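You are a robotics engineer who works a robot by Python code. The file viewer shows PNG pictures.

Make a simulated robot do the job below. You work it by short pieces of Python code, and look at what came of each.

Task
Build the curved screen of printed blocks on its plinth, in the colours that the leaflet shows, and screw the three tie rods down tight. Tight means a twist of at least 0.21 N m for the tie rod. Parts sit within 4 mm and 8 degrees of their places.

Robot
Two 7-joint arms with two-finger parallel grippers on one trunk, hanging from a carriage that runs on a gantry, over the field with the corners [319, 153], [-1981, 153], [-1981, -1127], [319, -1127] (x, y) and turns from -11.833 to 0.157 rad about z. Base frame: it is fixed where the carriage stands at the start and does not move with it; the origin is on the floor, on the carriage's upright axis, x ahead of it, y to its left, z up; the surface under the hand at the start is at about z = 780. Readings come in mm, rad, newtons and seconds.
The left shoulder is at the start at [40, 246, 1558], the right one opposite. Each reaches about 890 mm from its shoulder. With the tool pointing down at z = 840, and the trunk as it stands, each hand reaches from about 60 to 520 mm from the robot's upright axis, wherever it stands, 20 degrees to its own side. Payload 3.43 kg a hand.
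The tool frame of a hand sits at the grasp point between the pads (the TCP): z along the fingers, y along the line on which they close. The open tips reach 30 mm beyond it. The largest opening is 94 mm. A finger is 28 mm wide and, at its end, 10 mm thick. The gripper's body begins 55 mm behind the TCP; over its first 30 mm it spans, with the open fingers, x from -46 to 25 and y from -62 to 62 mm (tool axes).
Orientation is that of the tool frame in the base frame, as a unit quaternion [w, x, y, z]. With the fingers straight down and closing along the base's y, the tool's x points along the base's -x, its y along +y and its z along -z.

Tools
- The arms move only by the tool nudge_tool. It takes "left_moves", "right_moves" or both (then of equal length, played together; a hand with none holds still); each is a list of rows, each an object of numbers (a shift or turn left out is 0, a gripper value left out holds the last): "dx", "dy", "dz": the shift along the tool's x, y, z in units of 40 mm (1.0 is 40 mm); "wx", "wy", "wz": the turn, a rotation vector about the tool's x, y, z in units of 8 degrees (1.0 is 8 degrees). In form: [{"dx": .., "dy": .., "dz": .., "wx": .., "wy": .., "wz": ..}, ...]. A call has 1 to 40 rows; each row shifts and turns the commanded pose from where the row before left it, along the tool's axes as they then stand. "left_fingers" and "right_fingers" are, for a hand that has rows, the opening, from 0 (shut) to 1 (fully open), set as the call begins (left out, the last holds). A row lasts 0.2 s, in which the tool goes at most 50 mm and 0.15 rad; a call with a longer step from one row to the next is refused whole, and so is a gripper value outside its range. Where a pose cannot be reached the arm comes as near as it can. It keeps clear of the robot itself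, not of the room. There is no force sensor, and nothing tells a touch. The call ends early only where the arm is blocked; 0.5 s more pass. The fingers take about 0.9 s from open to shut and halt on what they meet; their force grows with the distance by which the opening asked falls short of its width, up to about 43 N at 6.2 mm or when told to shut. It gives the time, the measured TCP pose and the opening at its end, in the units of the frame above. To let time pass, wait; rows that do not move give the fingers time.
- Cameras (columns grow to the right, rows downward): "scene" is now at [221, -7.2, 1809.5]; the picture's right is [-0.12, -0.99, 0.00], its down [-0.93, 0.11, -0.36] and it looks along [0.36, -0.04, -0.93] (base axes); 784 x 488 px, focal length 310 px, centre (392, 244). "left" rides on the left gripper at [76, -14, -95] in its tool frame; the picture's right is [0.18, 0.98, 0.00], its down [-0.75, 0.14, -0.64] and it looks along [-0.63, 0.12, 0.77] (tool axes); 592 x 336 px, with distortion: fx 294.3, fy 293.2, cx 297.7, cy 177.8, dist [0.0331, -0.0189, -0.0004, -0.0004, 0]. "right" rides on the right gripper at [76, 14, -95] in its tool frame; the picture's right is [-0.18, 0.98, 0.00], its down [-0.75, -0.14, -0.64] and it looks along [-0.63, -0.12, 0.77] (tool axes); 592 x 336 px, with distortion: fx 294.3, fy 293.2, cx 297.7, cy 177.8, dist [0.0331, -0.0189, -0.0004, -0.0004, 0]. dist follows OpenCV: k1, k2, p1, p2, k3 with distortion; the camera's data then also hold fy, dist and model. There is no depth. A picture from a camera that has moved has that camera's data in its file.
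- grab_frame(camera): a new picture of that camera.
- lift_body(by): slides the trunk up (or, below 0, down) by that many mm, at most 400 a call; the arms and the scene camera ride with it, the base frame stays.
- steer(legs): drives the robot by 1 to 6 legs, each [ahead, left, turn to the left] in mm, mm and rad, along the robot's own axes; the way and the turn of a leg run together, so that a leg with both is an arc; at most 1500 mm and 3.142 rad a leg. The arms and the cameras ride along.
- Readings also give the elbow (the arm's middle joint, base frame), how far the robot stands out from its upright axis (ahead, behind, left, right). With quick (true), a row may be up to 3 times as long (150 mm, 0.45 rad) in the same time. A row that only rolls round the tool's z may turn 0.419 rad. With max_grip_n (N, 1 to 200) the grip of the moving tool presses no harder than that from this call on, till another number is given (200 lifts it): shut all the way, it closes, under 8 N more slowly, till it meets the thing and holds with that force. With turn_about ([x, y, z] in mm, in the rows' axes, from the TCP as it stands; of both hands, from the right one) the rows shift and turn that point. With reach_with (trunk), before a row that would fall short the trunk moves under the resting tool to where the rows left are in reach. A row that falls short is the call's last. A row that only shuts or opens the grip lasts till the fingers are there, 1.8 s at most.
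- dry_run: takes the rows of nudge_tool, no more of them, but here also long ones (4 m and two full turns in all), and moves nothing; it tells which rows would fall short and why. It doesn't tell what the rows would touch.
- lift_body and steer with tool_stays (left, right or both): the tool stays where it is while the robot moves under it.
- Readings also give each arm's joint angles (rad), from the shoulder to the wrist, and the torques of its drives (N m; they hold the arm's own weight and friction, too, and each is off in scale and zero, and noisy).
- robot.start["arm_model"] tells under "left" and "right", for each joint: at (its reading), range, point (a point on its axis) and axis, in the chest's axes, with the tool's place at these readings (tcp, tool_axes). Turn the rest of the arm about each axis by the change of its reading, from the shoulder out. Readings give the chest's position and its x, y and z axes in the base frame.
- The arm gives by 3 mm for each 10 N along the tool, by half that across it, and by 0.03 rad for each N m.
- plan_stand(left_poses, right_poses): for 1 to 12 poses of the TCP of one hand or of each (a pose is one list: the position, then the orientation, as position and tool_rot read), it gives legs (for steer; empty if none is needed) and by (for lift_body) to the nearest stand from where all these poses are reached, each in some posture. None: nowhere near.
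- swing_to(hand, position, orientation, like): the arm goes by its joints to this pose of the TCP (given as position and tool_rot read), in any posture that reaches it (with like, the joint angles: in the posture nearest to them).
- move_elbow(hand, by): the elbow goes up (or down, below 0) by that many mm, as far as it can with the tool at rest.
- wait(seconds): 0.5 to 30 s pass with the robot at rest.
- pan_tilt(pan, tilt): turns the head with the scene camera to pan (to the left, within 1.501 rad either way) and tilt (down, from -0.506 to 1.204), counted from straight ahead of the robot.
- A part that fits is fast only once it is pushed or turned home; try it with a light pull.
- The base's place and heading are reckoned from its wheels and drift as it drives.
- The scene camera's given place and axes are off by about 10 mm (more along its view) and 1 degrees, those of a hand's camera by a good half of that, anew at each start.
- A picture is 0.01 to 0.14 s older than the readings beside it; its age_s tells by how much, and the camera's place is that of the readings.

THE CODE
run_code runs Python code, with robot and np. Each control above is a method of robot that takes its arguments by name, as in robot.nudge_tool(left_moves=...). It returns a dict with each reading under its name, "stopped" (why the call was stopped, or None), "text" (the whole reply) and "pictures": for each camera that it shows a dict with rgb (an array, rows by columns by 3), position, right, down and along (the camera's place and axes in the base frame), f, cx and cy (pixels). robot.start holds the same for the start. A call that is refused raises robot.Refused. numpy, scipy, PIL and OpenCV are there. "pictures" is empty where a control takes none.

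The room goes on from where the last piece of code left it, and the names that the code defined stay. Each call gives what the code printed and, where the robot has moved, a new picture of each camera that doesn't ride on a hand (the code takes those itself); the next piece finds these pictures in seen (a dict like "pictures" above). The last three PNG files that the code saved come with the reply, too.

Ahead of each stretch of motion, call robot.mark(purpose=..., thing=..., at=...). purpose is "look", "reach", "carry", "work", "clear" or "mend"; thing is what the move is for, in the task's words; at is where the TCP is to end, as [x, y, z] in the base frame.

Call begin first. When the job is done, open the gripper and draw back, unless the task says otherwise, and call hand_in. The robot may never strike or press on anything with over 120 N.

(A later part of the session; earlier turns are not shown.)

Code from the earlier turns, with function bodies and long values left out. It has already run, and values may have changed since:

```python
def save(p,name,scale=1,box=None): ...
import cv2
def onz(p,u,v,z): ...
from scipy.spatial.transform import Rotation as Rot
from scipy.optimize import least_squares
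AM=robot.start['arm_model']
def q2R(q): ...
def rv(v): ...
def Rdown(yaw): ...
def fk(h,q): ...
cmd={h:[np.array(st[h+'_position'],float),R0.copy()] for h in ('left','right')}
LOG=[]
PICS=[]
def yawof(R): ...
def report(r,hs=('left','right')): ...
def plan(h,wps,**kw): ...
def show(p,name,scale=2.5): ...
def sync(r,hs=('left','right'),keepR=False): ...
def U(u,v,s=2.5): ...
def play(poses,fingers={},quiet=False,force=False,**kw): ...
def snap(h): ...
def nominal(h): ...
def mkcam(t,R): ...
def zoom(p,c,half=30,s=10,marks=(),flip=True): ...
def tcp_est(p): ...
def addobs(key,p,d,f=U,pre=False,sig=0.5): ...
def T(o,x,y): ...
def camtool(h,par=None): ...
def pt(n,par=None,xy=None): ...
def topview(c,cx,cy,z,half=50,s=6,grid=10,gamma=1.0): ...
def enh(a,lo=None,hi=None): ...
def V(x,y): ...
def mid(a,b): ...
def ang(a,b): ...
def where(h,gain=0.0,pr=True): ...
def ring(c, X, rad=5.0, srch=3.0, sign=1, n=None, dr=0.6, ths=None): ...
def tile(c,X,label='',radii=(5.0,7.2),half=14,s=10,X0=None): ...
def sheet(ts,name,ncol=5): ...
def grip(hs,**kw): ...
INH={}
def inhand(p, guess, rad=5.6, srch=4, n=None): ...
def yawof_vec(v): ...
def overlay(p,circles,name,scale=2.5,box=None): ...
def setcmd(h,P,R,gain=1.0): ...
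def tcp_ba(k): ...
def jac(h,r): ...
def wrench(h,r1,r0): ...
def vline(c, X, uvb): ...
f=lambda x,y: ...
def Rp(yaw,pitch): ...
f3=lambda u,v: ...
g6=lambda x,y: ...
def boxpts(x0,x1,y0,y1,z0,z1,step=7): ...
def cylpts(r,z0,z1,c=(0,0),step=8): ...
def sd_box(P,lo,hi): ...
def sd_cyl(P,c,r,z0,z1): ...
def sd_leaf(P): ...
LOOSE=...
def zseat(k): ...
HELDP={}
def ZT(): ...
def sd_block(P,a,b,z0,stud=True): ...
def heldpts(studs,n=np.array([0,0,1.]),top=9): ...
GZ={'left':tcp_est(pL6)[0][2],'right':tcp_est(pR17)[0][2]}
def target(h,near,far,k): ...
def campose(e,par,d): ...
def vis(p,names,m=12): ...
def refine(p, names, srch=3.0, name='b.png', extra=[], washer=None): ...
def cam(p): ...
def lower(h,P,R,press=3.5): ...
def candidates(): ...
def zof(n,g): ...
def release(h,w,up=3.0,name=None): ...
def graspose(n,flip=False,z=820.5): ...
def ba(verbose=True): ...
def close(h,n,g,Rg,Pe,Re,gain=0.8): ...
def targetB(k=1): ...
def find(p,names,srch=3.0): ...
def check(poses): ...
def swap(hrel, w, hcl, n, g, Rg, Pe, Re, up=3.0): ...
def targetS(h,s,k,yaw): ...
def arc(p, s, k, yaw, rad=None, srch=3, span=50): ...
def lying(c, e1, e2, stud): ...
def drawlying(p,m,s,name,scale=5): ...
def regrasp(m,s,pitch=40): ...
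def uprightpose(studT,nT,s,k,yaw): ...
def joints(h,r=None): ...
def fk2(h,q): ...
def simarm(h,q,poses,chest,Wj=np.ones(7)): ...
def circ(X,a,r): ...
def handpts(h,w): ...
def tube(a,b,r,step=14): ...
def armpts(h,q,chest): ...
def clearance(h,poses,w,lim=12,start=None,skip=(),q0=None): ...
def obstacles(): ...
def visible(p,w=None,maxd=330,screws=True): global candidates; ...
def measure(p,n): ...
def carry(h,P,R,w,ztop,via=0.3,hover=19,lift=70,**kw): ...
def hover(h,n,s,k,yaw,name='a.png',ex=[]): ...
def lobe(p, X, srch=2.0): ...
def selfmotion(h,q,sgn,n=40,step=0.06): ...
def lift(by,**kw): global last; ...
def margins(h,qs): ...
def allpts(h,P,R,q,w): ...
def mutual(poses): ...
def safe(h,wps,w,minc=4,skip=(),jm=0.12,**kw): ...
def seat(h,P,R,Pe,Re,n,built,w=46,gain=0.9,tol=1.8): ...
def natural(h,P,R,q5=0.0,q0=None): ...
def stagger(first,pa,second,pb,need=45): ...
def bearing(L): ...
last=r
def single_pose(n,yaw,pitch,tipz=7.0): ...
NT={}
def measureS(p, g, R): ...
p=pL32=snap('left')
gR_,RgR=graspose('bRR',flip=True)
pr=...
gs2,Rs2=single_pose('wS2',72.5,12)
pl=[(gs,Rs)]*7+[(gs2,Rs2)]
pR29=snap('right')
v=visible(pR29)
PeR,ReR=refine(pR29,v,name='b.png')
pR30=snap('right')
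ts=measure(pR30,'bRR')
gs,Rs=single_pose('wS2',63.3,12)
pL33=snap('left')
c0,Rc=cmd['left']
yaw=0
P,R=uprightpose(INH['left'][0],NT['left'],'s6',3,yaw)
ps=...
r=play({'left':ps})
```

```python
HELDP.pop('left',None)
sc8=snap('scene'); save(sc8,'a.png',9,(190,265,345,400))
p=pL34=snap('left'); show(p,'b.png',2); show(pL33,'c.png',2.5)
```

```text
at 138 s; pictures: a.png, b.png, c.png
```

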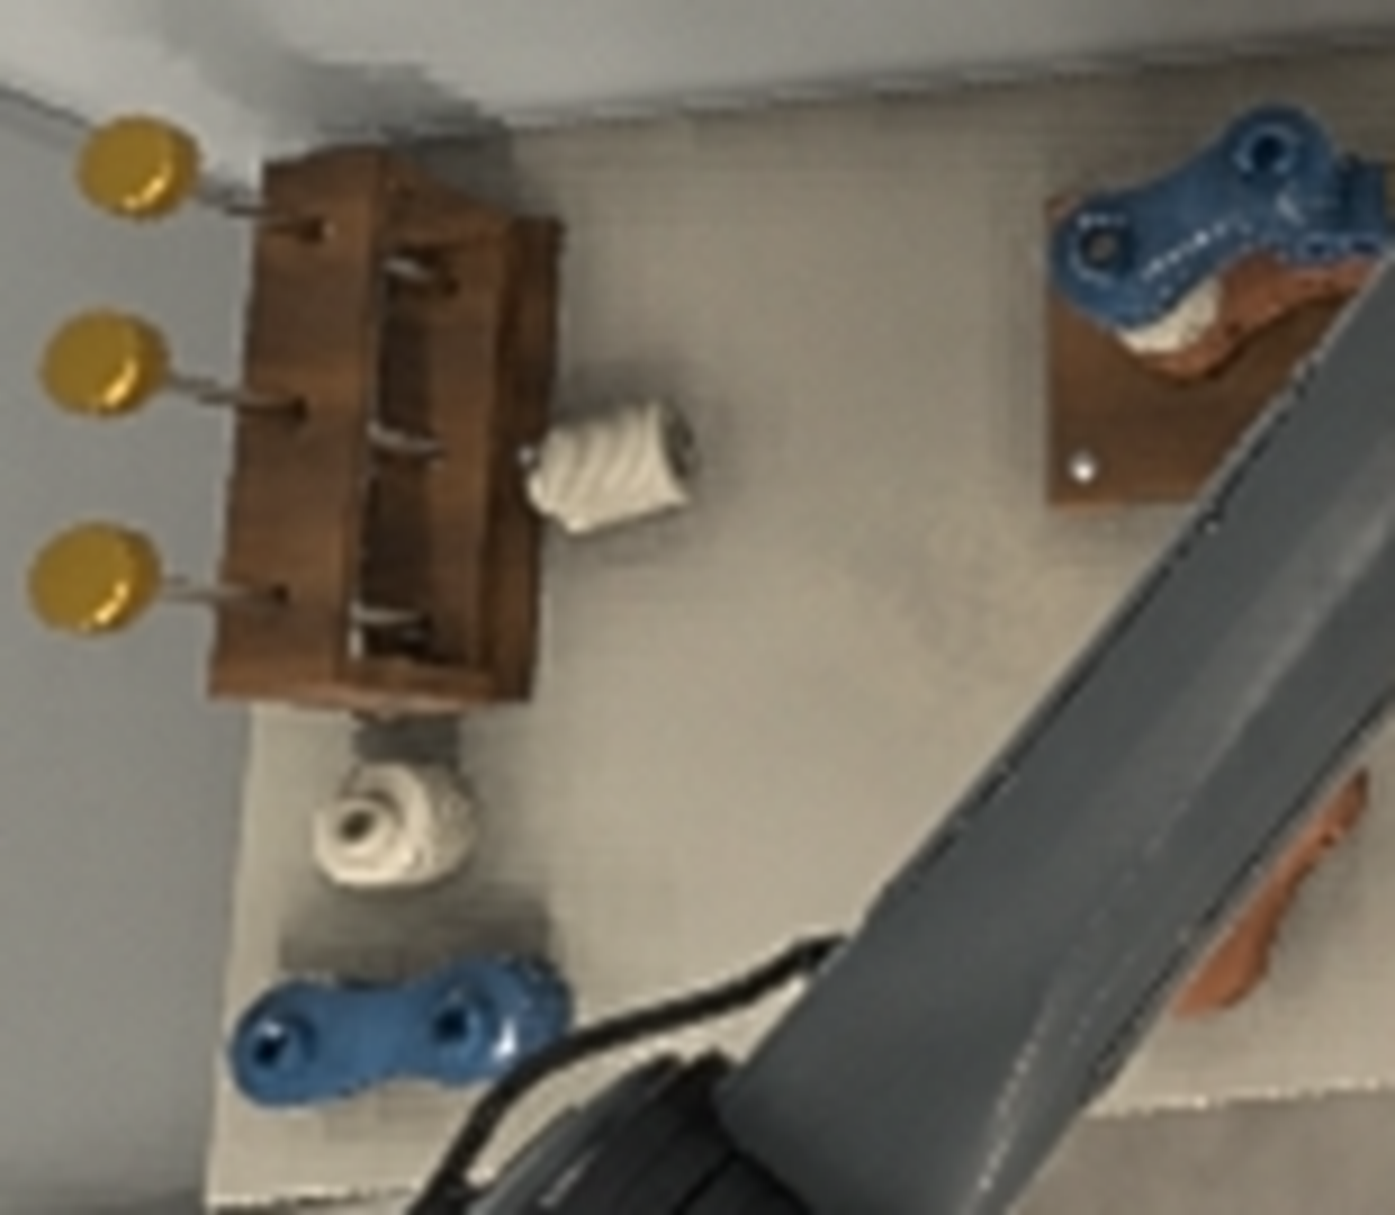

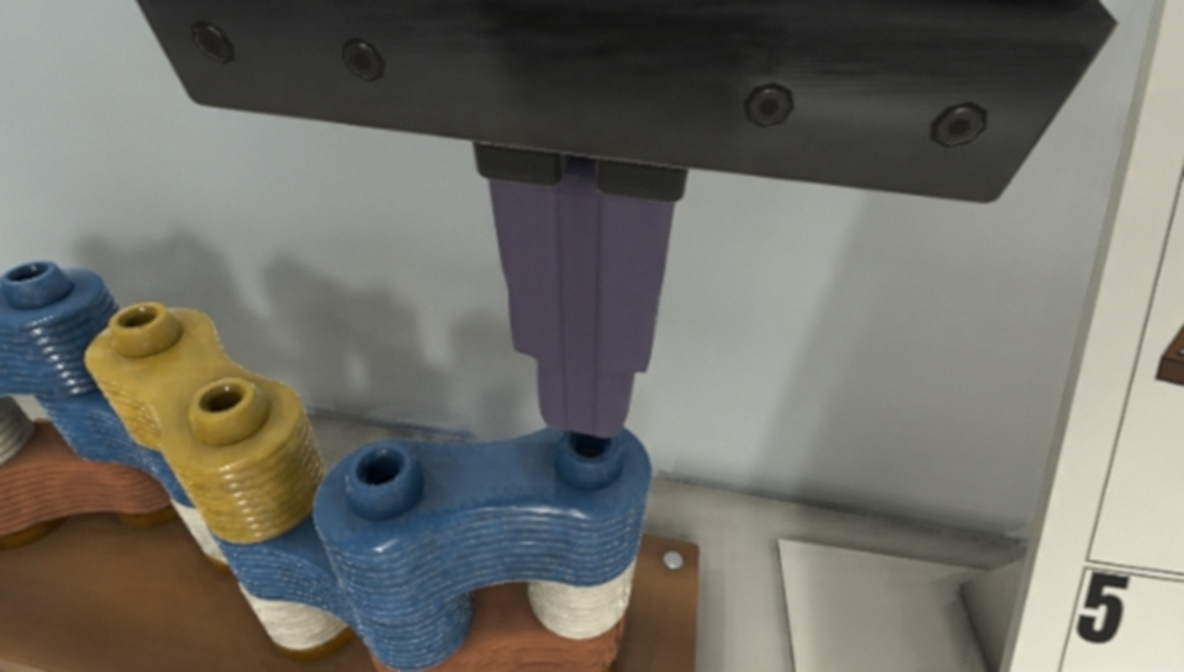

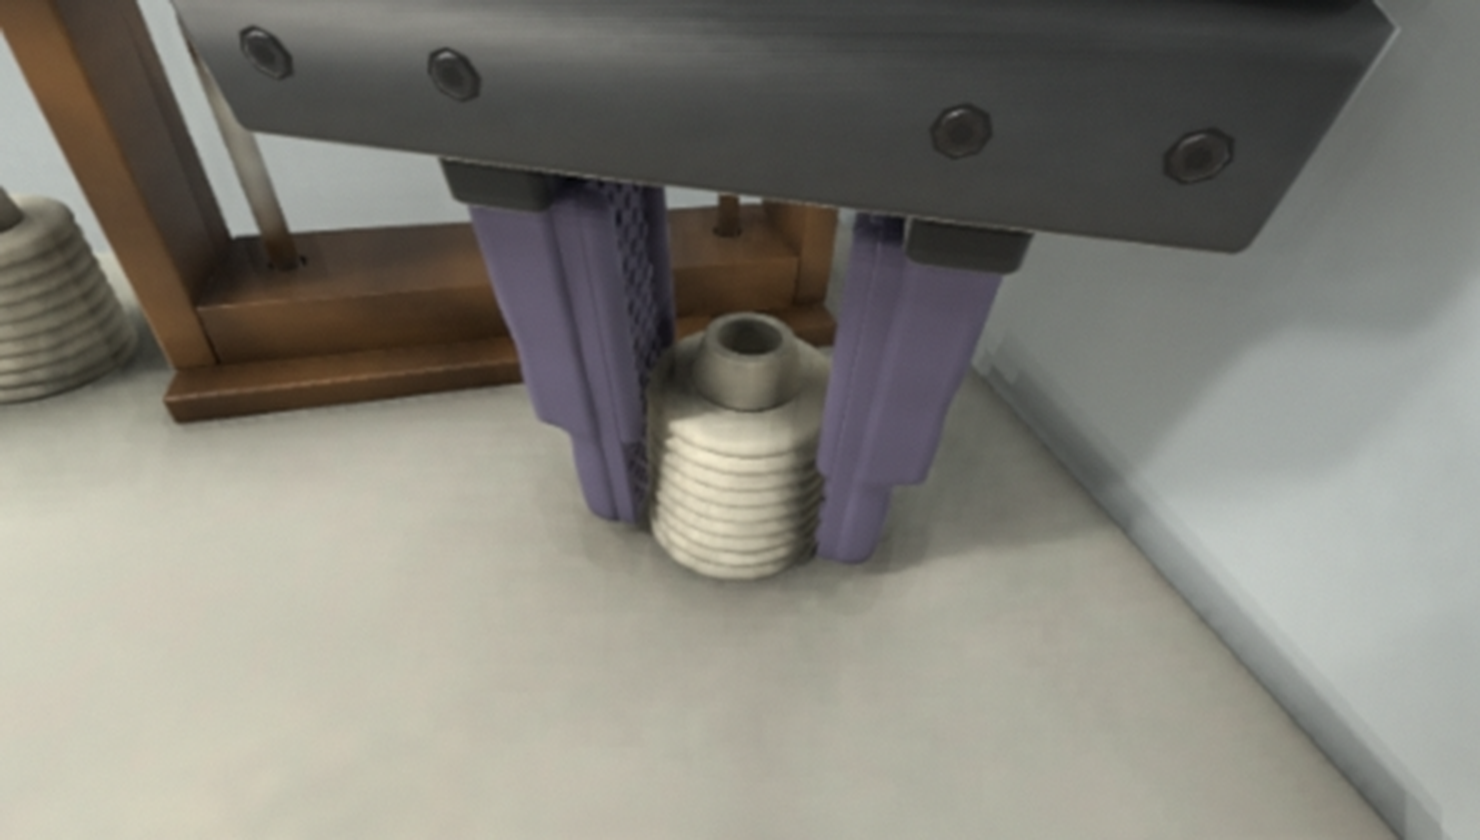

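```python
import inspect
r=robot.grab_frame(camera='scene'); sc9=dict(r['pictures']['scene'])
save(sc9['rgb'],'a.png',2)
pl=snap('left'); pr=snap('right'); show(pl,'b.png',2); show(pr,'c.png',2)
report(last)
for n in ['obstacles','obst','sdf','dist','room']:
    if n in globals(): print(n,type(globals()[n]))
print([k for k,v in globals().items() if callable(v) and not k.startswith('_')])
```

```text
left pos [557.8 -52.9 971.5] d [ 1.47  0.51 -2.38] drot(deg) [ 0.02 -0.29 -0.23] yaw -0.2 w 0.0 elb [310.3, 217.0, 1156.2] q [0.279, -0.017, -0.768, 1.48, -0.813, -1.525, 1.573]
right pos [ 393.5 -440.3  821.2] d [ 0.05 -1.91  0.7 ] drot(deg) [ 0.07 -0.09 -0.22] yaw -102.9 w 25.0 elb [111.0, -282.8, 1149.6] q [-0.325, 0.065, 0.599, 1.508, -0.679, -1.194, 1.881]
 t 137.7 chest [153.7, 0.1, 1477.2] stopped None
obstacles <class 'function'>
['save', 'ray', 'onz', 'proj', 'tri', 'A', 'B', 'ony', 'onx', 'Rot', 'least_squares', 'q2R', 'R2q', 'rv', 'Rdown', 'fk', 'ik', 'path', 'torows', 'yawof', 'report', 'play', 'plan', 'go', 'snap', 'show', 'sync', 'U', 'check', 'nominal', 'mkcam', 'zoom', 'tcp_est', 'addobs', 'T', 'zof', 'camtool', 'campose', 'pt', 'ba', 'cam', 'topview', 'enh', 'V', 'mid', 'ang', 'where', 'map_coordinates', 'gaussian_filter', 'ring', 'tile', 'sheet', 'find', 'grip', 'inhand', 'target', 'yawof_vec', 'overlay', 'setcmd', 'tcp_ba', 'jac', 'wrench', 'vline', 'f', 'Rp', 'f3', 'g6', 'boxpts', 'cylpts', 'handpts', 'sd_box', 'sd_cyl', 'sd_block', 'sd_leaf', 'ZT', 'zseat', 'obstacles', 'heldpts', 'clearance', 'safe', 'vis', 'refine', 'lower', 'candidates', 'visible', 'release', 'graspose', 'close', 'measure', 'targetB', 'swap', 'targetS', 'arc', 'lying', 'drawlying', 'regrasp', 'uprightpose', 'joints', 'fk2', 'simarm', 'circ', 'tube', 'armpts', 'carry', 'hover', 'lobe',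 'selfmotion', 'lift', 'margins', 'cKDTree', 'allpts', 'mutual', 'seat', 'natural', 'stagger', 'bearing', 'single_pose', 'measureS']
at 138 s; pictures: a.png, b.png, c.png
```

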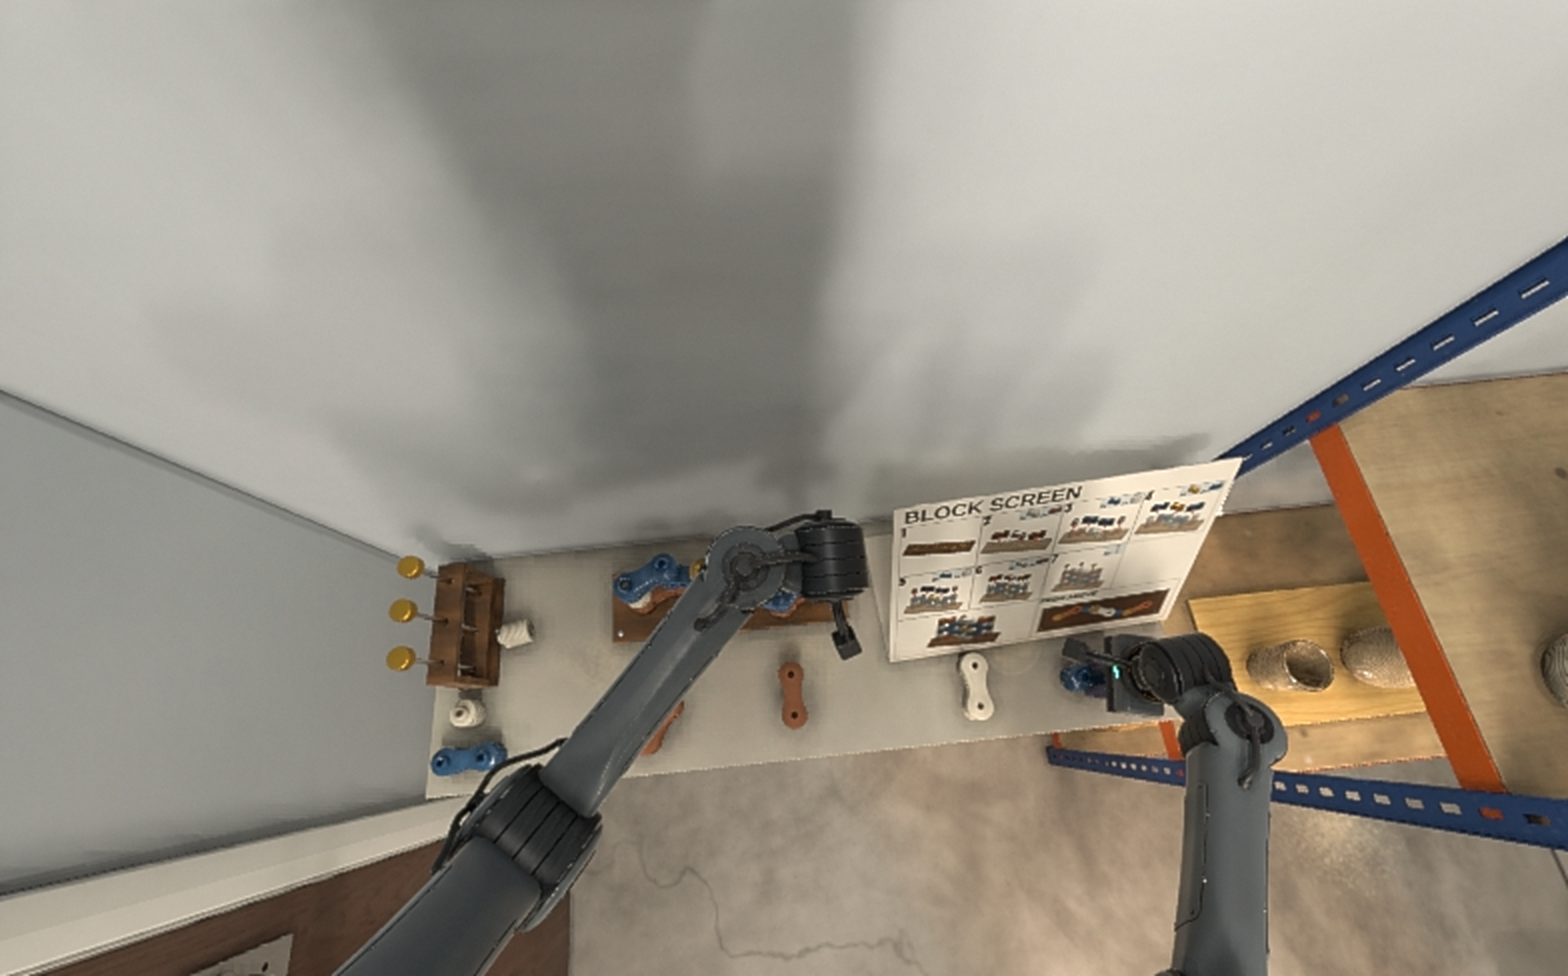

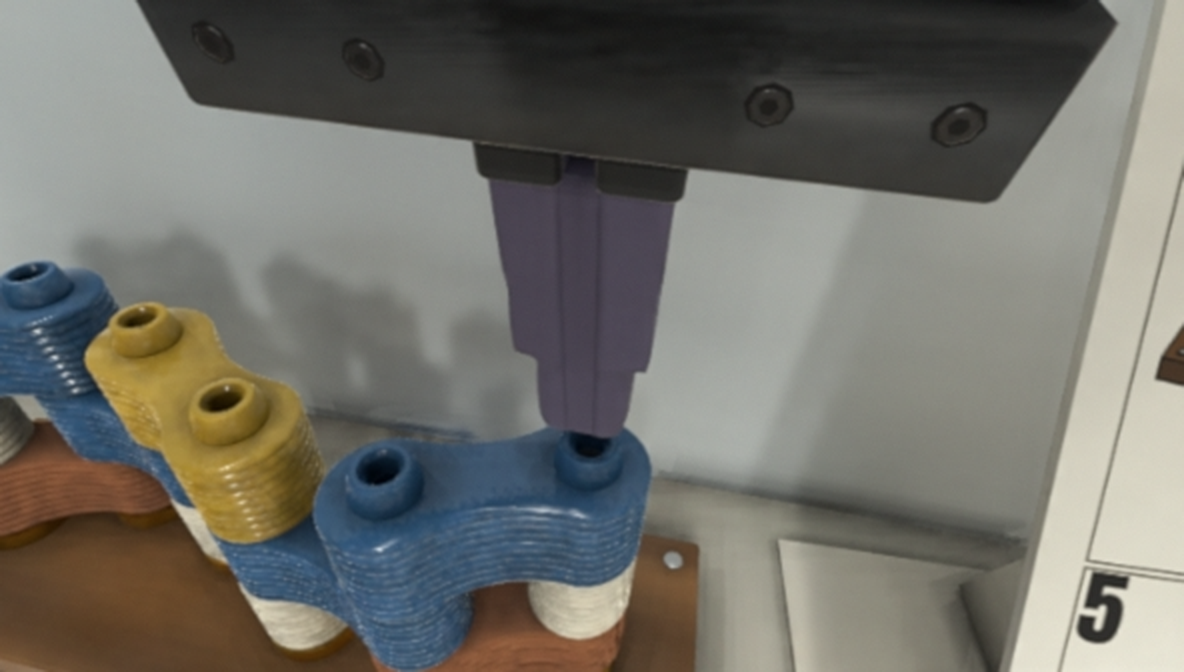

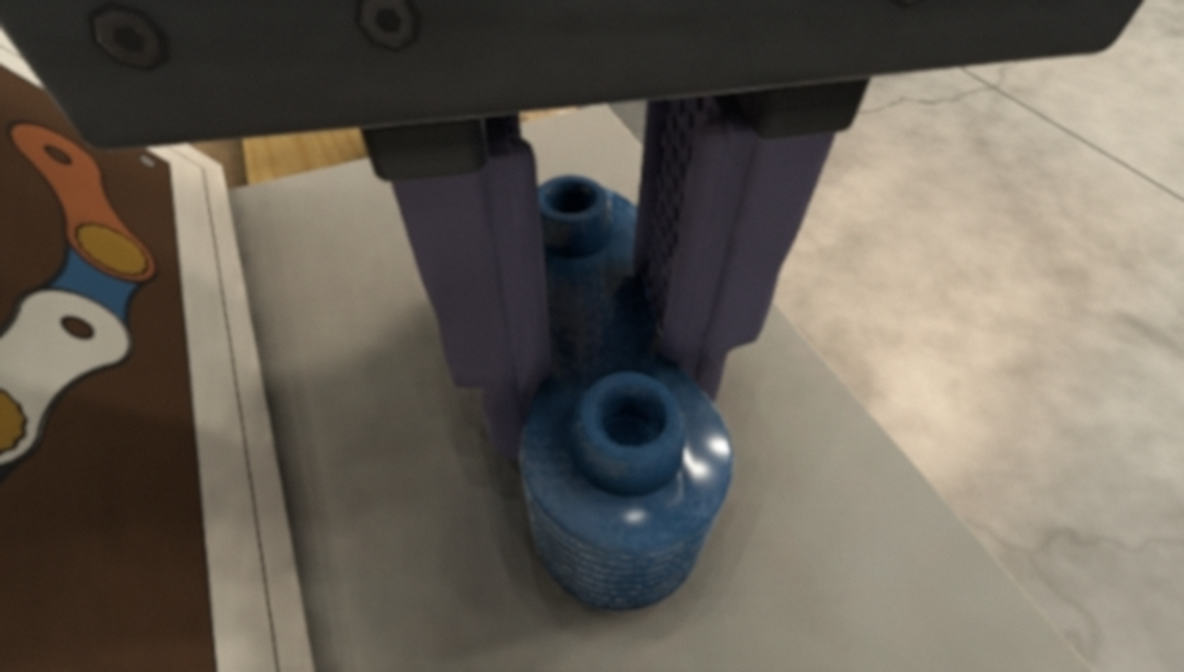

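```python
print(AM['left'])
save(sc9['rgb'],'a.png',9,(190,265,345,400))
```

```text
{'at': [-0.28763, -0.10245, 0.72326, 2.02336, 0.59847, -1.775, -1.31057], 'range': [[-1.15192, 2.96706], [-0.40143, 2.56563], [-2.56563, 2.56563], [0.03491, 2.51327], [-1.46608, 1.46608], [-2.00713, 2.00713], [-3.00197, 3.00197]], 'point': [[40.0, 173.2, 0.0], [40.0, 246.2, 0.0], [11.3, 235.8, -96.9], [-33.7, 232.1, -331.8], [180.9, 418.5, -315.0], [200.6, 492.5, -299.2], [200.6, 492.5, -354.2]], 'axis': [[0.0, -1.0, 0.0], [0.9589, 0.0, -0.2837], [0.2822, 0.1022, 0.9539], [0.6564, -0.7457, -0.1143], [-0.0521, -0.1959, 0.9792], [0.9663, -0.2573, 0.0], [0.0, 0.0, 1.0]], 'slides': [False, False, False, False, False, False, False], 'tcp': [200.6, 492.5, -489.2], 'tool_axes': [[-1.0, -0.0001, 0.0], [-0.0001, 1.0, 0.0], [0.0, 0.0, -1.0]]}
at 138 s; pictures: a.png
```

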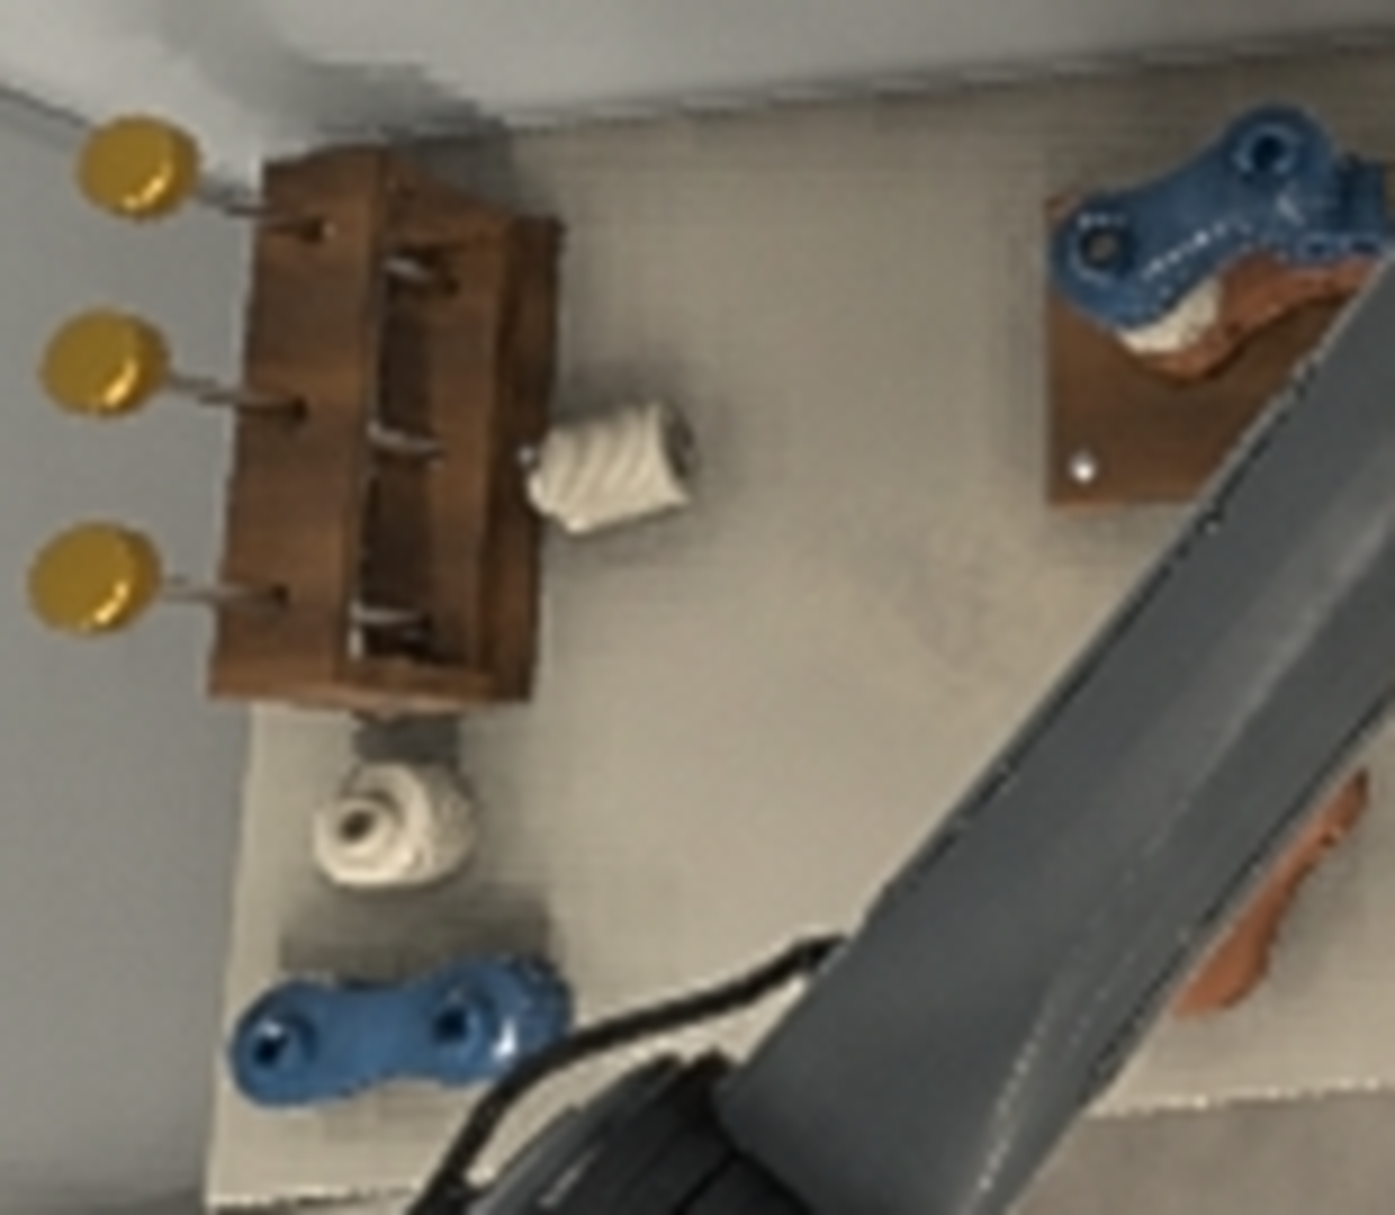

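```python
for i,(r,c) in enumerate(LOG):
    w=r.get('left_width')
    if w is not None and (28<w<47 or w<3) : print(i,r['clock'],'w',w,np.array(r['left_position']).round(0),'yaw %.0f'%yawof(q2R(r['left_tool_rot'])),'tilt %.0f'%np.degrees(np.arccos(-q2R(r['left_tool_rot'])[2,2])))
L=[p for p in PICS if p['hand']=='left' and 28<p['r'].get('left_width',0)<38]
print([(p['id'],p['r']['clock'],p['r']['left_width']) for p in L])
ims=[cv2.resize(np.ascontiguousarray(p['rgb'][::-1,::-1][40:336,170:430]),None,fx=1.5,fy=1.5,interpolation=cv2.INTER_CUBIC) for p in L]
for im,p in zip(ims,L): cv2.putText(im,'%d t%.0f w%.1f'%(p['id'],p['r']['clock'],p['r']['left_width']),(5,20),0,0.7,(255,255,0),2)
while len(ims)%4: ims.append(np.zeros_like(ims[0]))
save(np.vstack([np.hstack(ims[i:i+4]) for i in range(0,len(ims),4)]),'a.png')
```

```text
20 36.4 w 46.2 [566.  74. 847.] yaw 62 tilt 0
21 39.5 w 46.2 [442.  67. 820.] yaw -20 tilt 0
25 45.0 w 46.2 [580. 174. 847.] yaw -66 tilt 0
code109:3: RuntimeWarning: invalid value encountered in arccos
  if w is not None and (28<w<47 or w<3) : print(i,r['clock'],'w',w,np.array(r['left_position']).round(0),'yaw %.0f'%yawof(q2R(r['left_tool_rot'])),'tilt %.0f'%np.degrees(np.arccos(-q2R(r['left_tool_rot'])[2,2])))
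28 49.6 w 35.1 [524. 278. 820.] yaw -85 tilt nan
29 51.7 w 0.3 [568. 197. 904.] yaw -75 tilt 0
32 56.0 w 45.3 [581. 268. 816.] yaw -89 tilt 0
33 59.4 w 45.3 [500. 344. 815.] yaw 180 tilt 0
37 67.7 w 32.9 [500. 334. 816.] yaw -91 tilt 40
38 72.9 w 33.1 [556. 211. 897.] yaw -51 tilt 50
39 73.9 w 32.9 [557. 212. 877.] yaw -50 tilt 50
49 92.1 w 35.9 [483. 214. 817.] yaw -0 tilt 0
50 95.4 w 45.8 [483. 214. 817.] yaw -0 tilt 0
51 96.2 w 45.8 [482. 215. 816.] yaw -22 tilt 0
52 97.2 w 33.1 [482. 215. 816.] yaw -22 tilt 0
53 100.1 w 33.1 [562. -53. 900.] yaw -55 tilt 0
54 101.1 w 32.9 [564. -54. 881.] yaw -55 tilt 0
56 107.4 w 44.1 [400. 262. 820.] yaw 4 tilt 0
57 108.8 w 44.1 [398. 260. 820.] yaw 4 tilt 0
63 121.8 w 34.4 [582. 362. 820.] yaw 68 tilt 12
64 124.8 w 34.1 [582. 362. 820.] yaw 68 tilt 12
65 126.1 w 34.1 [581. 361. 820.] yaw 68 tilt 12
66 127.0 w 34.1 [581. 361. 820.] yaw 68 tilt 12
67 130.5 w 44.2 [583. 361. 818.] yaw 72 tilt 12
68 131.6 w 34.8 [583. 361. 818.] yaw 72 tilt 12
69 132.4 w 43.9 [583. 361. 818.] yaw 72 tilt 12
70 133.3 w 43.9 [582. 360. 818.] yaw 63 tilt 12
71 134.2 w 33.2 [582. 361. 818.] yaw 63 tilt 12
72 137.7 w 0.0 [558. -53. 972.] yaw -0 tilt 12
[(45, 49.6, 35.1), (55, 67.7, 32.9), (56, 72.9, 33.1), (57, 73.9, 32.9), (66, 94.2, 35.7), (69, 97.2, 33.1), (71, 100.1, 33.1), (72, 101.1, 32.9), (83, 121.8, 34.4), (87, 127.0, 34.1), (90, 134.2, 33.2)]
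at 138 s; pictures: a.png
```

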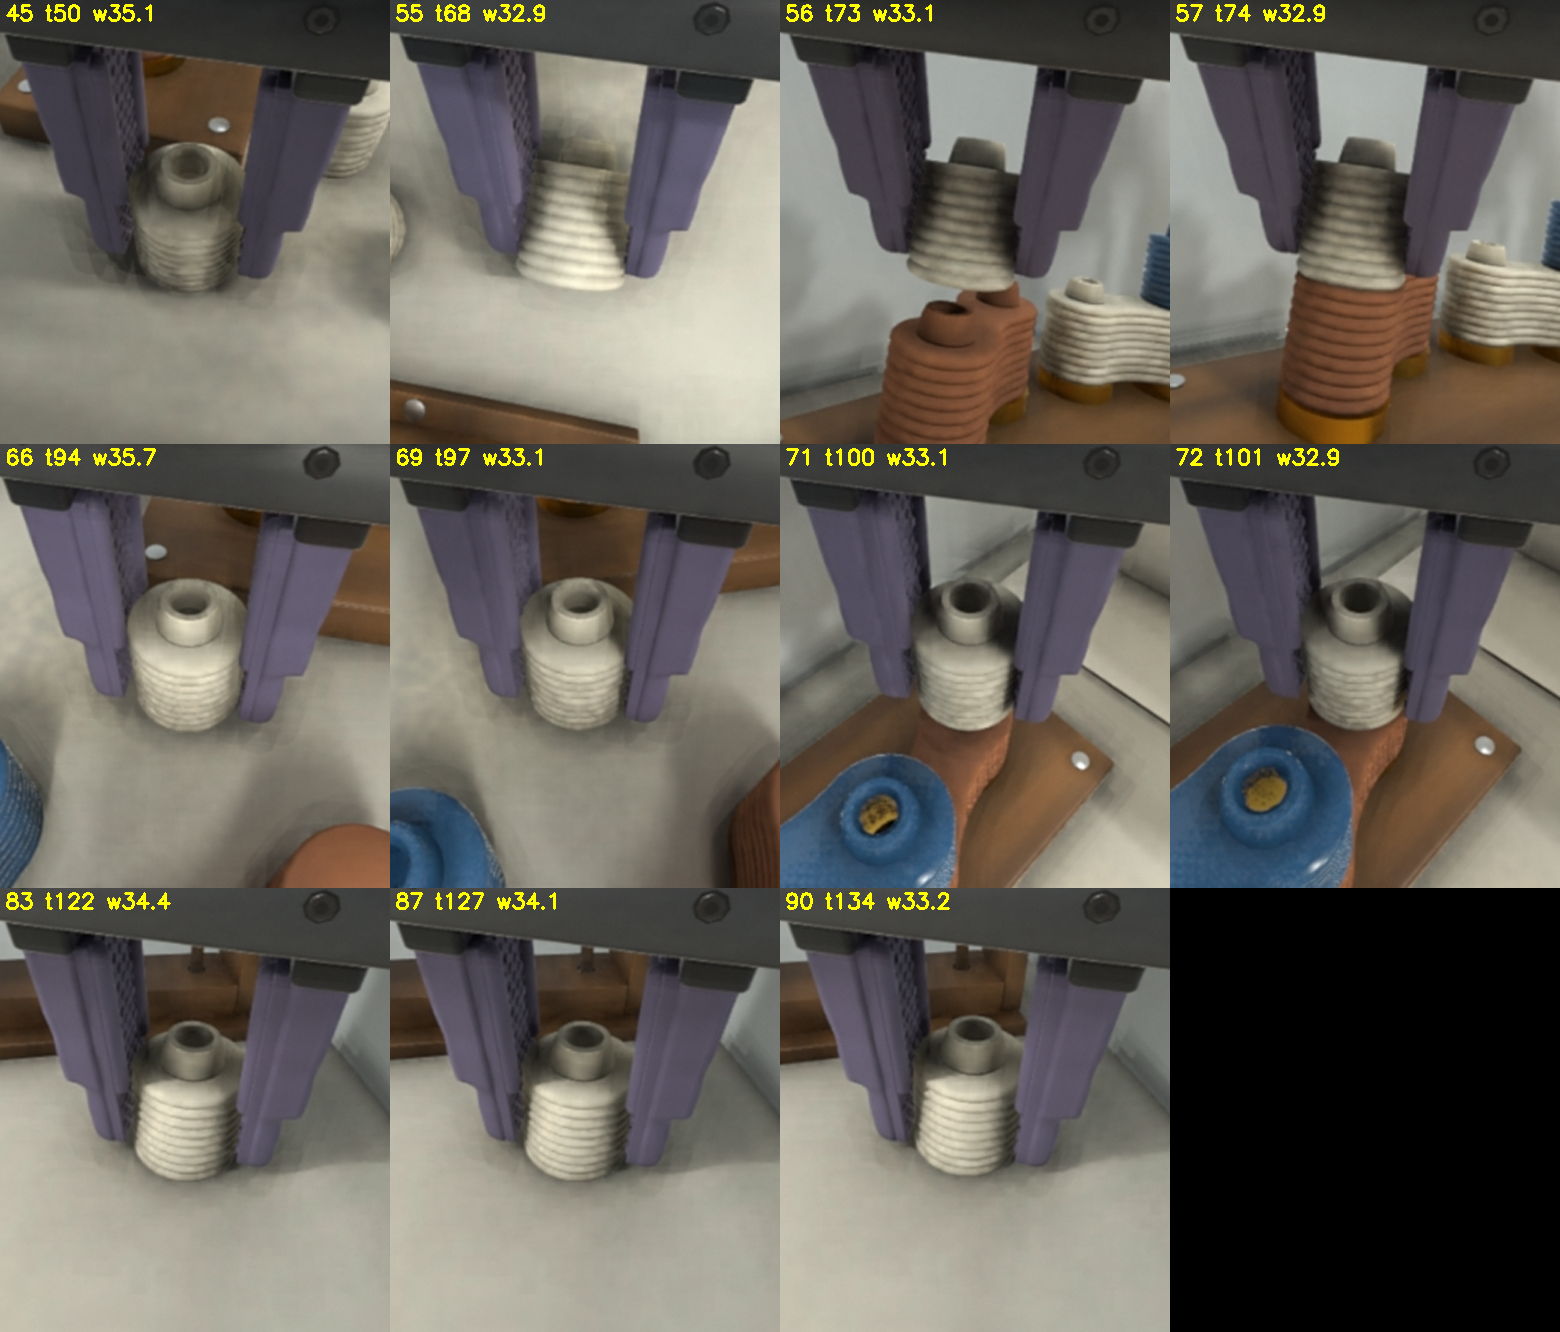

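```python
def SC(u,v,box=(190,265),s=9): return (box[0]+(u+.5)/s-.5, box[1]+(v+.5)/s-.5)
sc9['hand']='scene'; sc9['r']={k:v for k,v in last.items() if k!='pictures'}
try:
    c=cam(sc9)
    print('check wS1',onz(c,*SC(355,826),825.4),'bLFa',onz(c,*SC(270,1048),825.4),'bLFb',onz(c,*SC(455,1023),825.4),'kFL',onz(c,*SC(1083,467),801),'kR',onz(c,*SC(527,456),789.5))
    m,s=lying(c,[SC(545,428),SC(655,398)],[SC(578,535),SC(690,503)],SC(528,495)); print(m,s)
    for nm,uv,z in (('base front',(530,698),790),('base back',(558,220),790),('step front',(480,668),803),('step back',(508,215),803),('top front',(335,698),892),('top front L',(210,694),892)):
        print(nm,onz(c,*SC(*uv),z))
except Exception as e: print('ERR',e)
chest=np.array(last['chest position'])
for yaw,pitch in ((22.5,15),(22.5,20),(-22.5,18),(22.5,25),(67.5,20)):
    g,Rg=single_pose('wS1',yaw,pitch,tipz=3.0)
    ps=plan('left',[(np.array([520,20,1000.]),None),(np.array([440,330,930.]),Rp(yaw,pitch)),(g-45*Rg[:,2],Rg),(g,Rg)])
    cl=clearance('left',ps,46,skip=('wS1',)); print(yaw,pitch,g,cl[:5],clearance.q[-1],margins('left',clearance.q).min())
print(obstacles().keys())
```

```text
check wS1 [435.39 452.   825.4 ] bLFa [374.86 471.94 825.4 ] bLFb [376.42 417.23 825.4 ] kFL [525.28 235.6  801.  ] kR [549.1  423.11 789.5 ]
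ends [array([538.17, 407.42, 797.83]), array([544.63, 371.42, 797.83])] len 36.5686262774438 dir 100.18018399385731 stud tip along 47.705031929866905
[541.4  389.42 797.83] [-0.18  0.98  0.  ]
base front [471.33 416.87 790.  ]
base back [628.23 417.48 790.  ]
step front [480.88 427.57 803.  ]
step back [628.23 428.61 803.  ]
top front [466.94 426.9  892.  ]
top front L [471.61 463.07 892.  ]
22.5 15 [431.39 449.79 815.73] [(-6.8, 'arm', 'wallL', 'row 12'), (-2.4, 'body', 'rack', 'row 14'), (3.0, 'fingers', 'table', 'row 14'), (7.9, 'fingers', 'bLF', 'row 14'), (8.3, 'fingers', 'rack', 'row 14')] [-0.41  0.76 -0.22  1.52 -0.42 -0.65  1.31] 0.3593149800072182
22.5 20 [430.06 449.24 816.11] [(-48.6, 'arm', 'wallL', 'row 11'), (3.0, 'fingers', 'table', 'row 14'), (4.3, 'body', 'rack', 'row 14'), (5.9, 'fingers', 'bLF', 'row 14'), (7.7, 'fingers', 'rack', 'row 14')] [-0.3   0.97 -0.61  1.55 -0.18 -0.58  1.52] 0.36504049115409587
-22.5 18 [430.58 453.81 815.99] [(-30.6, 'arm', 'frame', 'row 13'), (-29.4, 'arm', 'wallL', 'row 11'), (3.0, 'fingers', 'table', 'row 14'), (5.3, 'fingers', 'bLF', 'row 14'), (7.7, 'body', 'rack', 'row 14')] [-0.4   0.83 -0.21  1.43 -0.55 -0.32  0.62] 0.3668856576006223
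22.5 25 [428.87 448.74 816.24] [(-55.2, 'arm', 'wallL', 'row 11'), (-3.4, 'arm', 'frame', 'row 8'), (3.0, 'fingers', 'table', 'row 14'), (4.0, 'fingers', 'bLF', 'row 13'), (7.1, 'fingers', 'rack', 'row 14')] [-0.08  1.08 -1.05  1.56  0.07 -0.57  1.66] 0.3670776091170542
67.5 20 [433.45 445.85 816.11] [(-13.2, 'body', 'rack', 'row 15'), (-5.6, 'fingers', 'rack', 'row 15'), (1.2, 'fingers', 'bLF', 'row 15'), (3.0, 'fingers', 'table', 'row 15'), (5.4, 'body', 'rod1', 'row 15')] [-0.3   0.75 -0.39  1.53 -0.31 -0.96  2.09] 0.3476158588015952
dict_keys(['wall', 'wallL', 'table', 'leaflet', 'plinth', 'rack', 'shelf', 's1', 's2', 's3', 's4', 's5', 's6', 'rod1', 'rod2', 'rod3', 'bLF', 'cL', 'cM', 'cW', 'wS1', 'tR', 'wL', 'tM', 'bB', 'wS3', 'bM', 'wS4', 'y', 'bLM', 'bR', 'frame', 'handle'])
at 138 s; pictures: none, as the robot has not moved
```

```python
mL,sL=m.copy(),s.copy()
for i in (0,10,28,32,33,37,38,49,53,56,63,71,72):
    r=LOG[i][0]; print(i,np.array(r['left_position']).round(0),'yaw %.0f'%yawof(q2R(r['left_tool_rot'])),np.round(r['left_joint angles'],2),r['left_elbow'],r['chest position'][2])
def armclear(h,q,chest):
    W=armpts(h,q,chest); return min((round(float(f(W).min()),0),on) for on,f in obstacles().items())
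g,Rg=single_pose('wS1',22.5,20,tipz=3.0)
gB,RB=np.r_[mid('bLFa','bLFb'),820.5],Rdown(ang('bLFa','bLFb'))
print(yawof(RB))
for dz in (0,50,90):
  ch=chest+[0,0,dz]
  for nm,(P,R) in (('wS1',(g,Rg)),('bLF',(gB,RB))):
    print(dz,nm)
    for q5 in (-0.8,-0.4,0,0.4,0.8):
        rg=np.array(AM['left']['range'])
        def f(q):
            p,Rc,_=fk('left',q); return np.r_[p+ch-P,200*Rot.from_matrix(Rc@R.T).as_rotvec(),50*(q[4]-q5)]
        s_=least_squares(f,[-0.3,0.4,0,1.5,q5,-1,1.0],bounds=(rg[:,0],rg[:,1])); q=s_.x
        print('   ',q.round(2),'err %.1f'%np.linalg.norm(s_.fun),'elbow',(fk('left',q)[2][3]+ch).round(0),armclear('left',q,ch))
```

```text
0 [ 322.  350. 1079.] yaw -0 [-0.28  0.09  0.13  2.04  0.54 -1.8  -0.63] [-23.7, 279.8, 1224.4] 1557.5
10 [468. 342. 820.] yaw -9 [-0.2  -0.15  0.31  1.62  0.39 -1.36 -0.88] [153.7, 208.5, 1110.8] 1446.8
28 [524. 278. 820.] yaw -85 [-0.12  0.1   0.08  1.49 -0.54 -1.35 -1.03] [184.8, 285.4, 1110.4] 1447.6
32 [581. 268. 816.] yaw -89 [ 0.06  0.13  0.    1.3  -0.55 -1.32 -1.02] [245.1, 290.5, 1114.4] 1447.7
33 [500. 344. 815.] yaw 180 [-0.05  0.49 -0.13  1.41 -1.06 -1.02 -1.98] [209.0, 398.9, 1144.4] 1447.9
37 [500. 334. 816.] yaw -91 [ 0.16  0.56 -0.93  1.4  -0.08 -1.58 -0.68] [259.6, 403.6, 1152.7] 1447.4
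38 [556. 211. 897.] yaw -51 [-0.23  0.15  0.25  1.6  -1.07 -0.44 -0.07] [144.4, 304.5, 1114.9] 1447.7
49 [483. 214. 817.] yaw -0 [-0.12  0.28 -0.28  1.46 -0.67 -1.19  0.95] [185.4, 329.9, 1146.4] 1477.0
53 [562. -53. 900.] yaw -55 [ 0.42 -0.1  -0.73  1.04 -0.94 -1.32  0.68] [350.7, 189.0, 1183.2] 1478.3
56 [400. 262. 820.] yaw 4 [-0.36  0.4  -0.22  1.65 -0.68 -1.1   1.04] [111.0, 372.2, 1172.9] 1478.7
63 [582. 362. 820.] yaw 68 [ 0.08  0.37 -0.22  1.21 -0.42 -1.13  1.78] [247.9, 365.0, 1161.7] 1476.9
71 [582. 361. 818.] yaw 63 [ 0.08  0.39 -0.25  1.21 -0.42 -1.1   1.74] [244.9, 366.7, 1163.8] 1477.3
72 [558. -53. 972.] yaw -0 [ 0.28 -0.02 -0.77  1.48 -0.81 -1.52  1.57] [310.3, 217.0, 1156.2] 1477.2
91.18868552333021
0 wS1
    [-0.44  0.16  0.43  1.53 -0.46 -0.78  0.49] err 19.7 elbow [  79.  315. 1164.] (35.0, 'handle')
    [-0.46  0.19  0.36  1.54 -0.36 -0.77  0.49] err 2.3 elbow [  74.  320. 1167.] (43.0, 'handle')
    [ 0.56  1.13 -1.85  1.55 -0.   -0.54  2.06] err 0.0 elbow [ 279.  539. 1326.] (-39.0, 'wallL')
    [ 1.01  0.96 -2.57  1.55  0.17 -0.56  2.38] err 12.7 elbow [ 357.  513. 1344.] (-27.0, 'wallL')
    [ 0.98  0.96 -2.57  1.54  0.25 -0.56  2.34] err 30.6 elbow [ 351.  515. 1341.] (-29.0, 'wallL')
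0 bLF
    [-0.38  0.15  0.54  1.51 -0.8  -1.12  1.87] err 0.0 elbow [  95.  314. 1159.] (23.0, 'handle')
    [-0.29 -0.1   0.74  1.56 -0.4  -1.26  1.24] err 0.0 elbow [ 120.  234. 1145.] (47.0, 'frame')
    [-0.2  -0.21  0.81  1.57 -0.   -1.28  0.76] err 0.0 elbow [ 148.  196. 1144.] (39.0, 'frame')
    [-0.07 -0.29  0.9   1.56  0.4  -1.26  0.28] err 0.0 elbow [ 188.  172. 1145.] (48.0, 'frame')
    [ 0.2  -0.36  1.18  1.51  0.8  -1.12 -0.34] err 0.0 elbow [ 270.  154. 1159.] (53.0, 'rod1')
50 wS1
    [-0.35  0.14  0.43  1.31 -0.37 -0.66  0.35] err 24.0 elbow [ 106.  306. 1204.] (44.0, 'handle')
    [-0.36  0.15  0.38  1.32 -0.29 -0.66  0.35] err 6.1 elbow [ 103.  307. 1205.] (53.0, 'handle')
    [ 0.29  1.   -1.53  1.34 -0.   -0.47  1.92] err 0.0 elbow [ 255.  514. 1327.] (-29.0, 'frame')
    [ 0.89  0.81 -2.57  1.33  0.19 -0.5   2.5 ] err 11.4 elbow [ 368.  480. 1351.] (-16.0, 'frame')
    [ 0.86  0.82 -2.57  1.32  0.26 -0.5   2.47] err 29.6 elbow [ 362.  482. 1348.] (-18.0, 'frame')
50 bLF
    [-0.35  0.54  0.02  1.29 -0.74 -0.74  2.33] err 3.3 elbow [ 122.  422. 1245.] (-0.0, 'frame')
    [-0.29  0.02  0.61  1.34 -0.4  -1.09  1.36] err 0.0 elbow [ 123.  272. 1195.] (50.0, 'frame')
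    [-0.15 -0.17  0.82  1.36 -0.   -1.14  0.76] err 0.0 elbow [ 163.  213. 1190.] (39.0, 'frame')
    [ 0.05 -0.28  1.06  1.34  0.4  -1.09  0.16] err 0.0 elbow [ 226.  178. 1195.] (52.0, 'frame')
    [ 0.59 -0.25  1.82  1.29  0.74 -0.74 -0.81] err 3.3 elbow [ 375.  191. 1245.] (38.0, 'frame')
90 wS1
    [-0.26  0.12  0.46  1.1  -0.32 -0.55  0.22] err 26.5 elbow [ 136.  301. 1236.] (53.0, 'handle')
    [-0.26  0.12  0.42  1.12 -0.25 -0.55  0.22] err 8.3 elbow [ 134.  299. 1236.] (63.0, 'handle')
    [ 0.16  0.86 -1.33  1.13 -0.   -0.39  1.79] err 0.0 elbow [ 240.  484. 1328.] (-5.0, 'frame')
    [ 0.77  0.69 -2.57  1.12  0.2  -0.44  2.61] err 11.0 elbow [ 365.  449. 1355.] (14.0, 'frame')
    [ 0.75  0.7  -2.57  1.11  0.26 -0.44  2.58] err 29.4 elbow [ 359.  452. 1352.] (11.0, 'frame')
90 bLF
    [-0.24  0.57 -0.17  1.09 -0.65 -0.61  2.33] err 8.3 elbow [ 155.  426. 1281.] (2.0, 'frame')
    [-0.25  0.13  0.48  1.14 -0.4  -0.93  1.47] err 0.0 elbow [ 137.  306. 1237.] (45.0, 'handle')
    [-0.1  -0.11  0.82  1.17 -0.   -1.02  0.76] err 0.0 elbow [ 180.  231. 1228.] (39.0, 'frame')
    [ 0.16 -0.24  1.21  1.14  0.4  -0.93  0.05] err 0.0 elbow [ 258.  195. 1237.] (57.0, 'frame')
    [ 0.6  -0.15  1.94  1.09  0.65 -0.61 -0.81] err 8.3 elbow [ 376.  224. 1281.] (37.0, 'frame')
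at 138 s; pictures: none, as the robot has not moved
```

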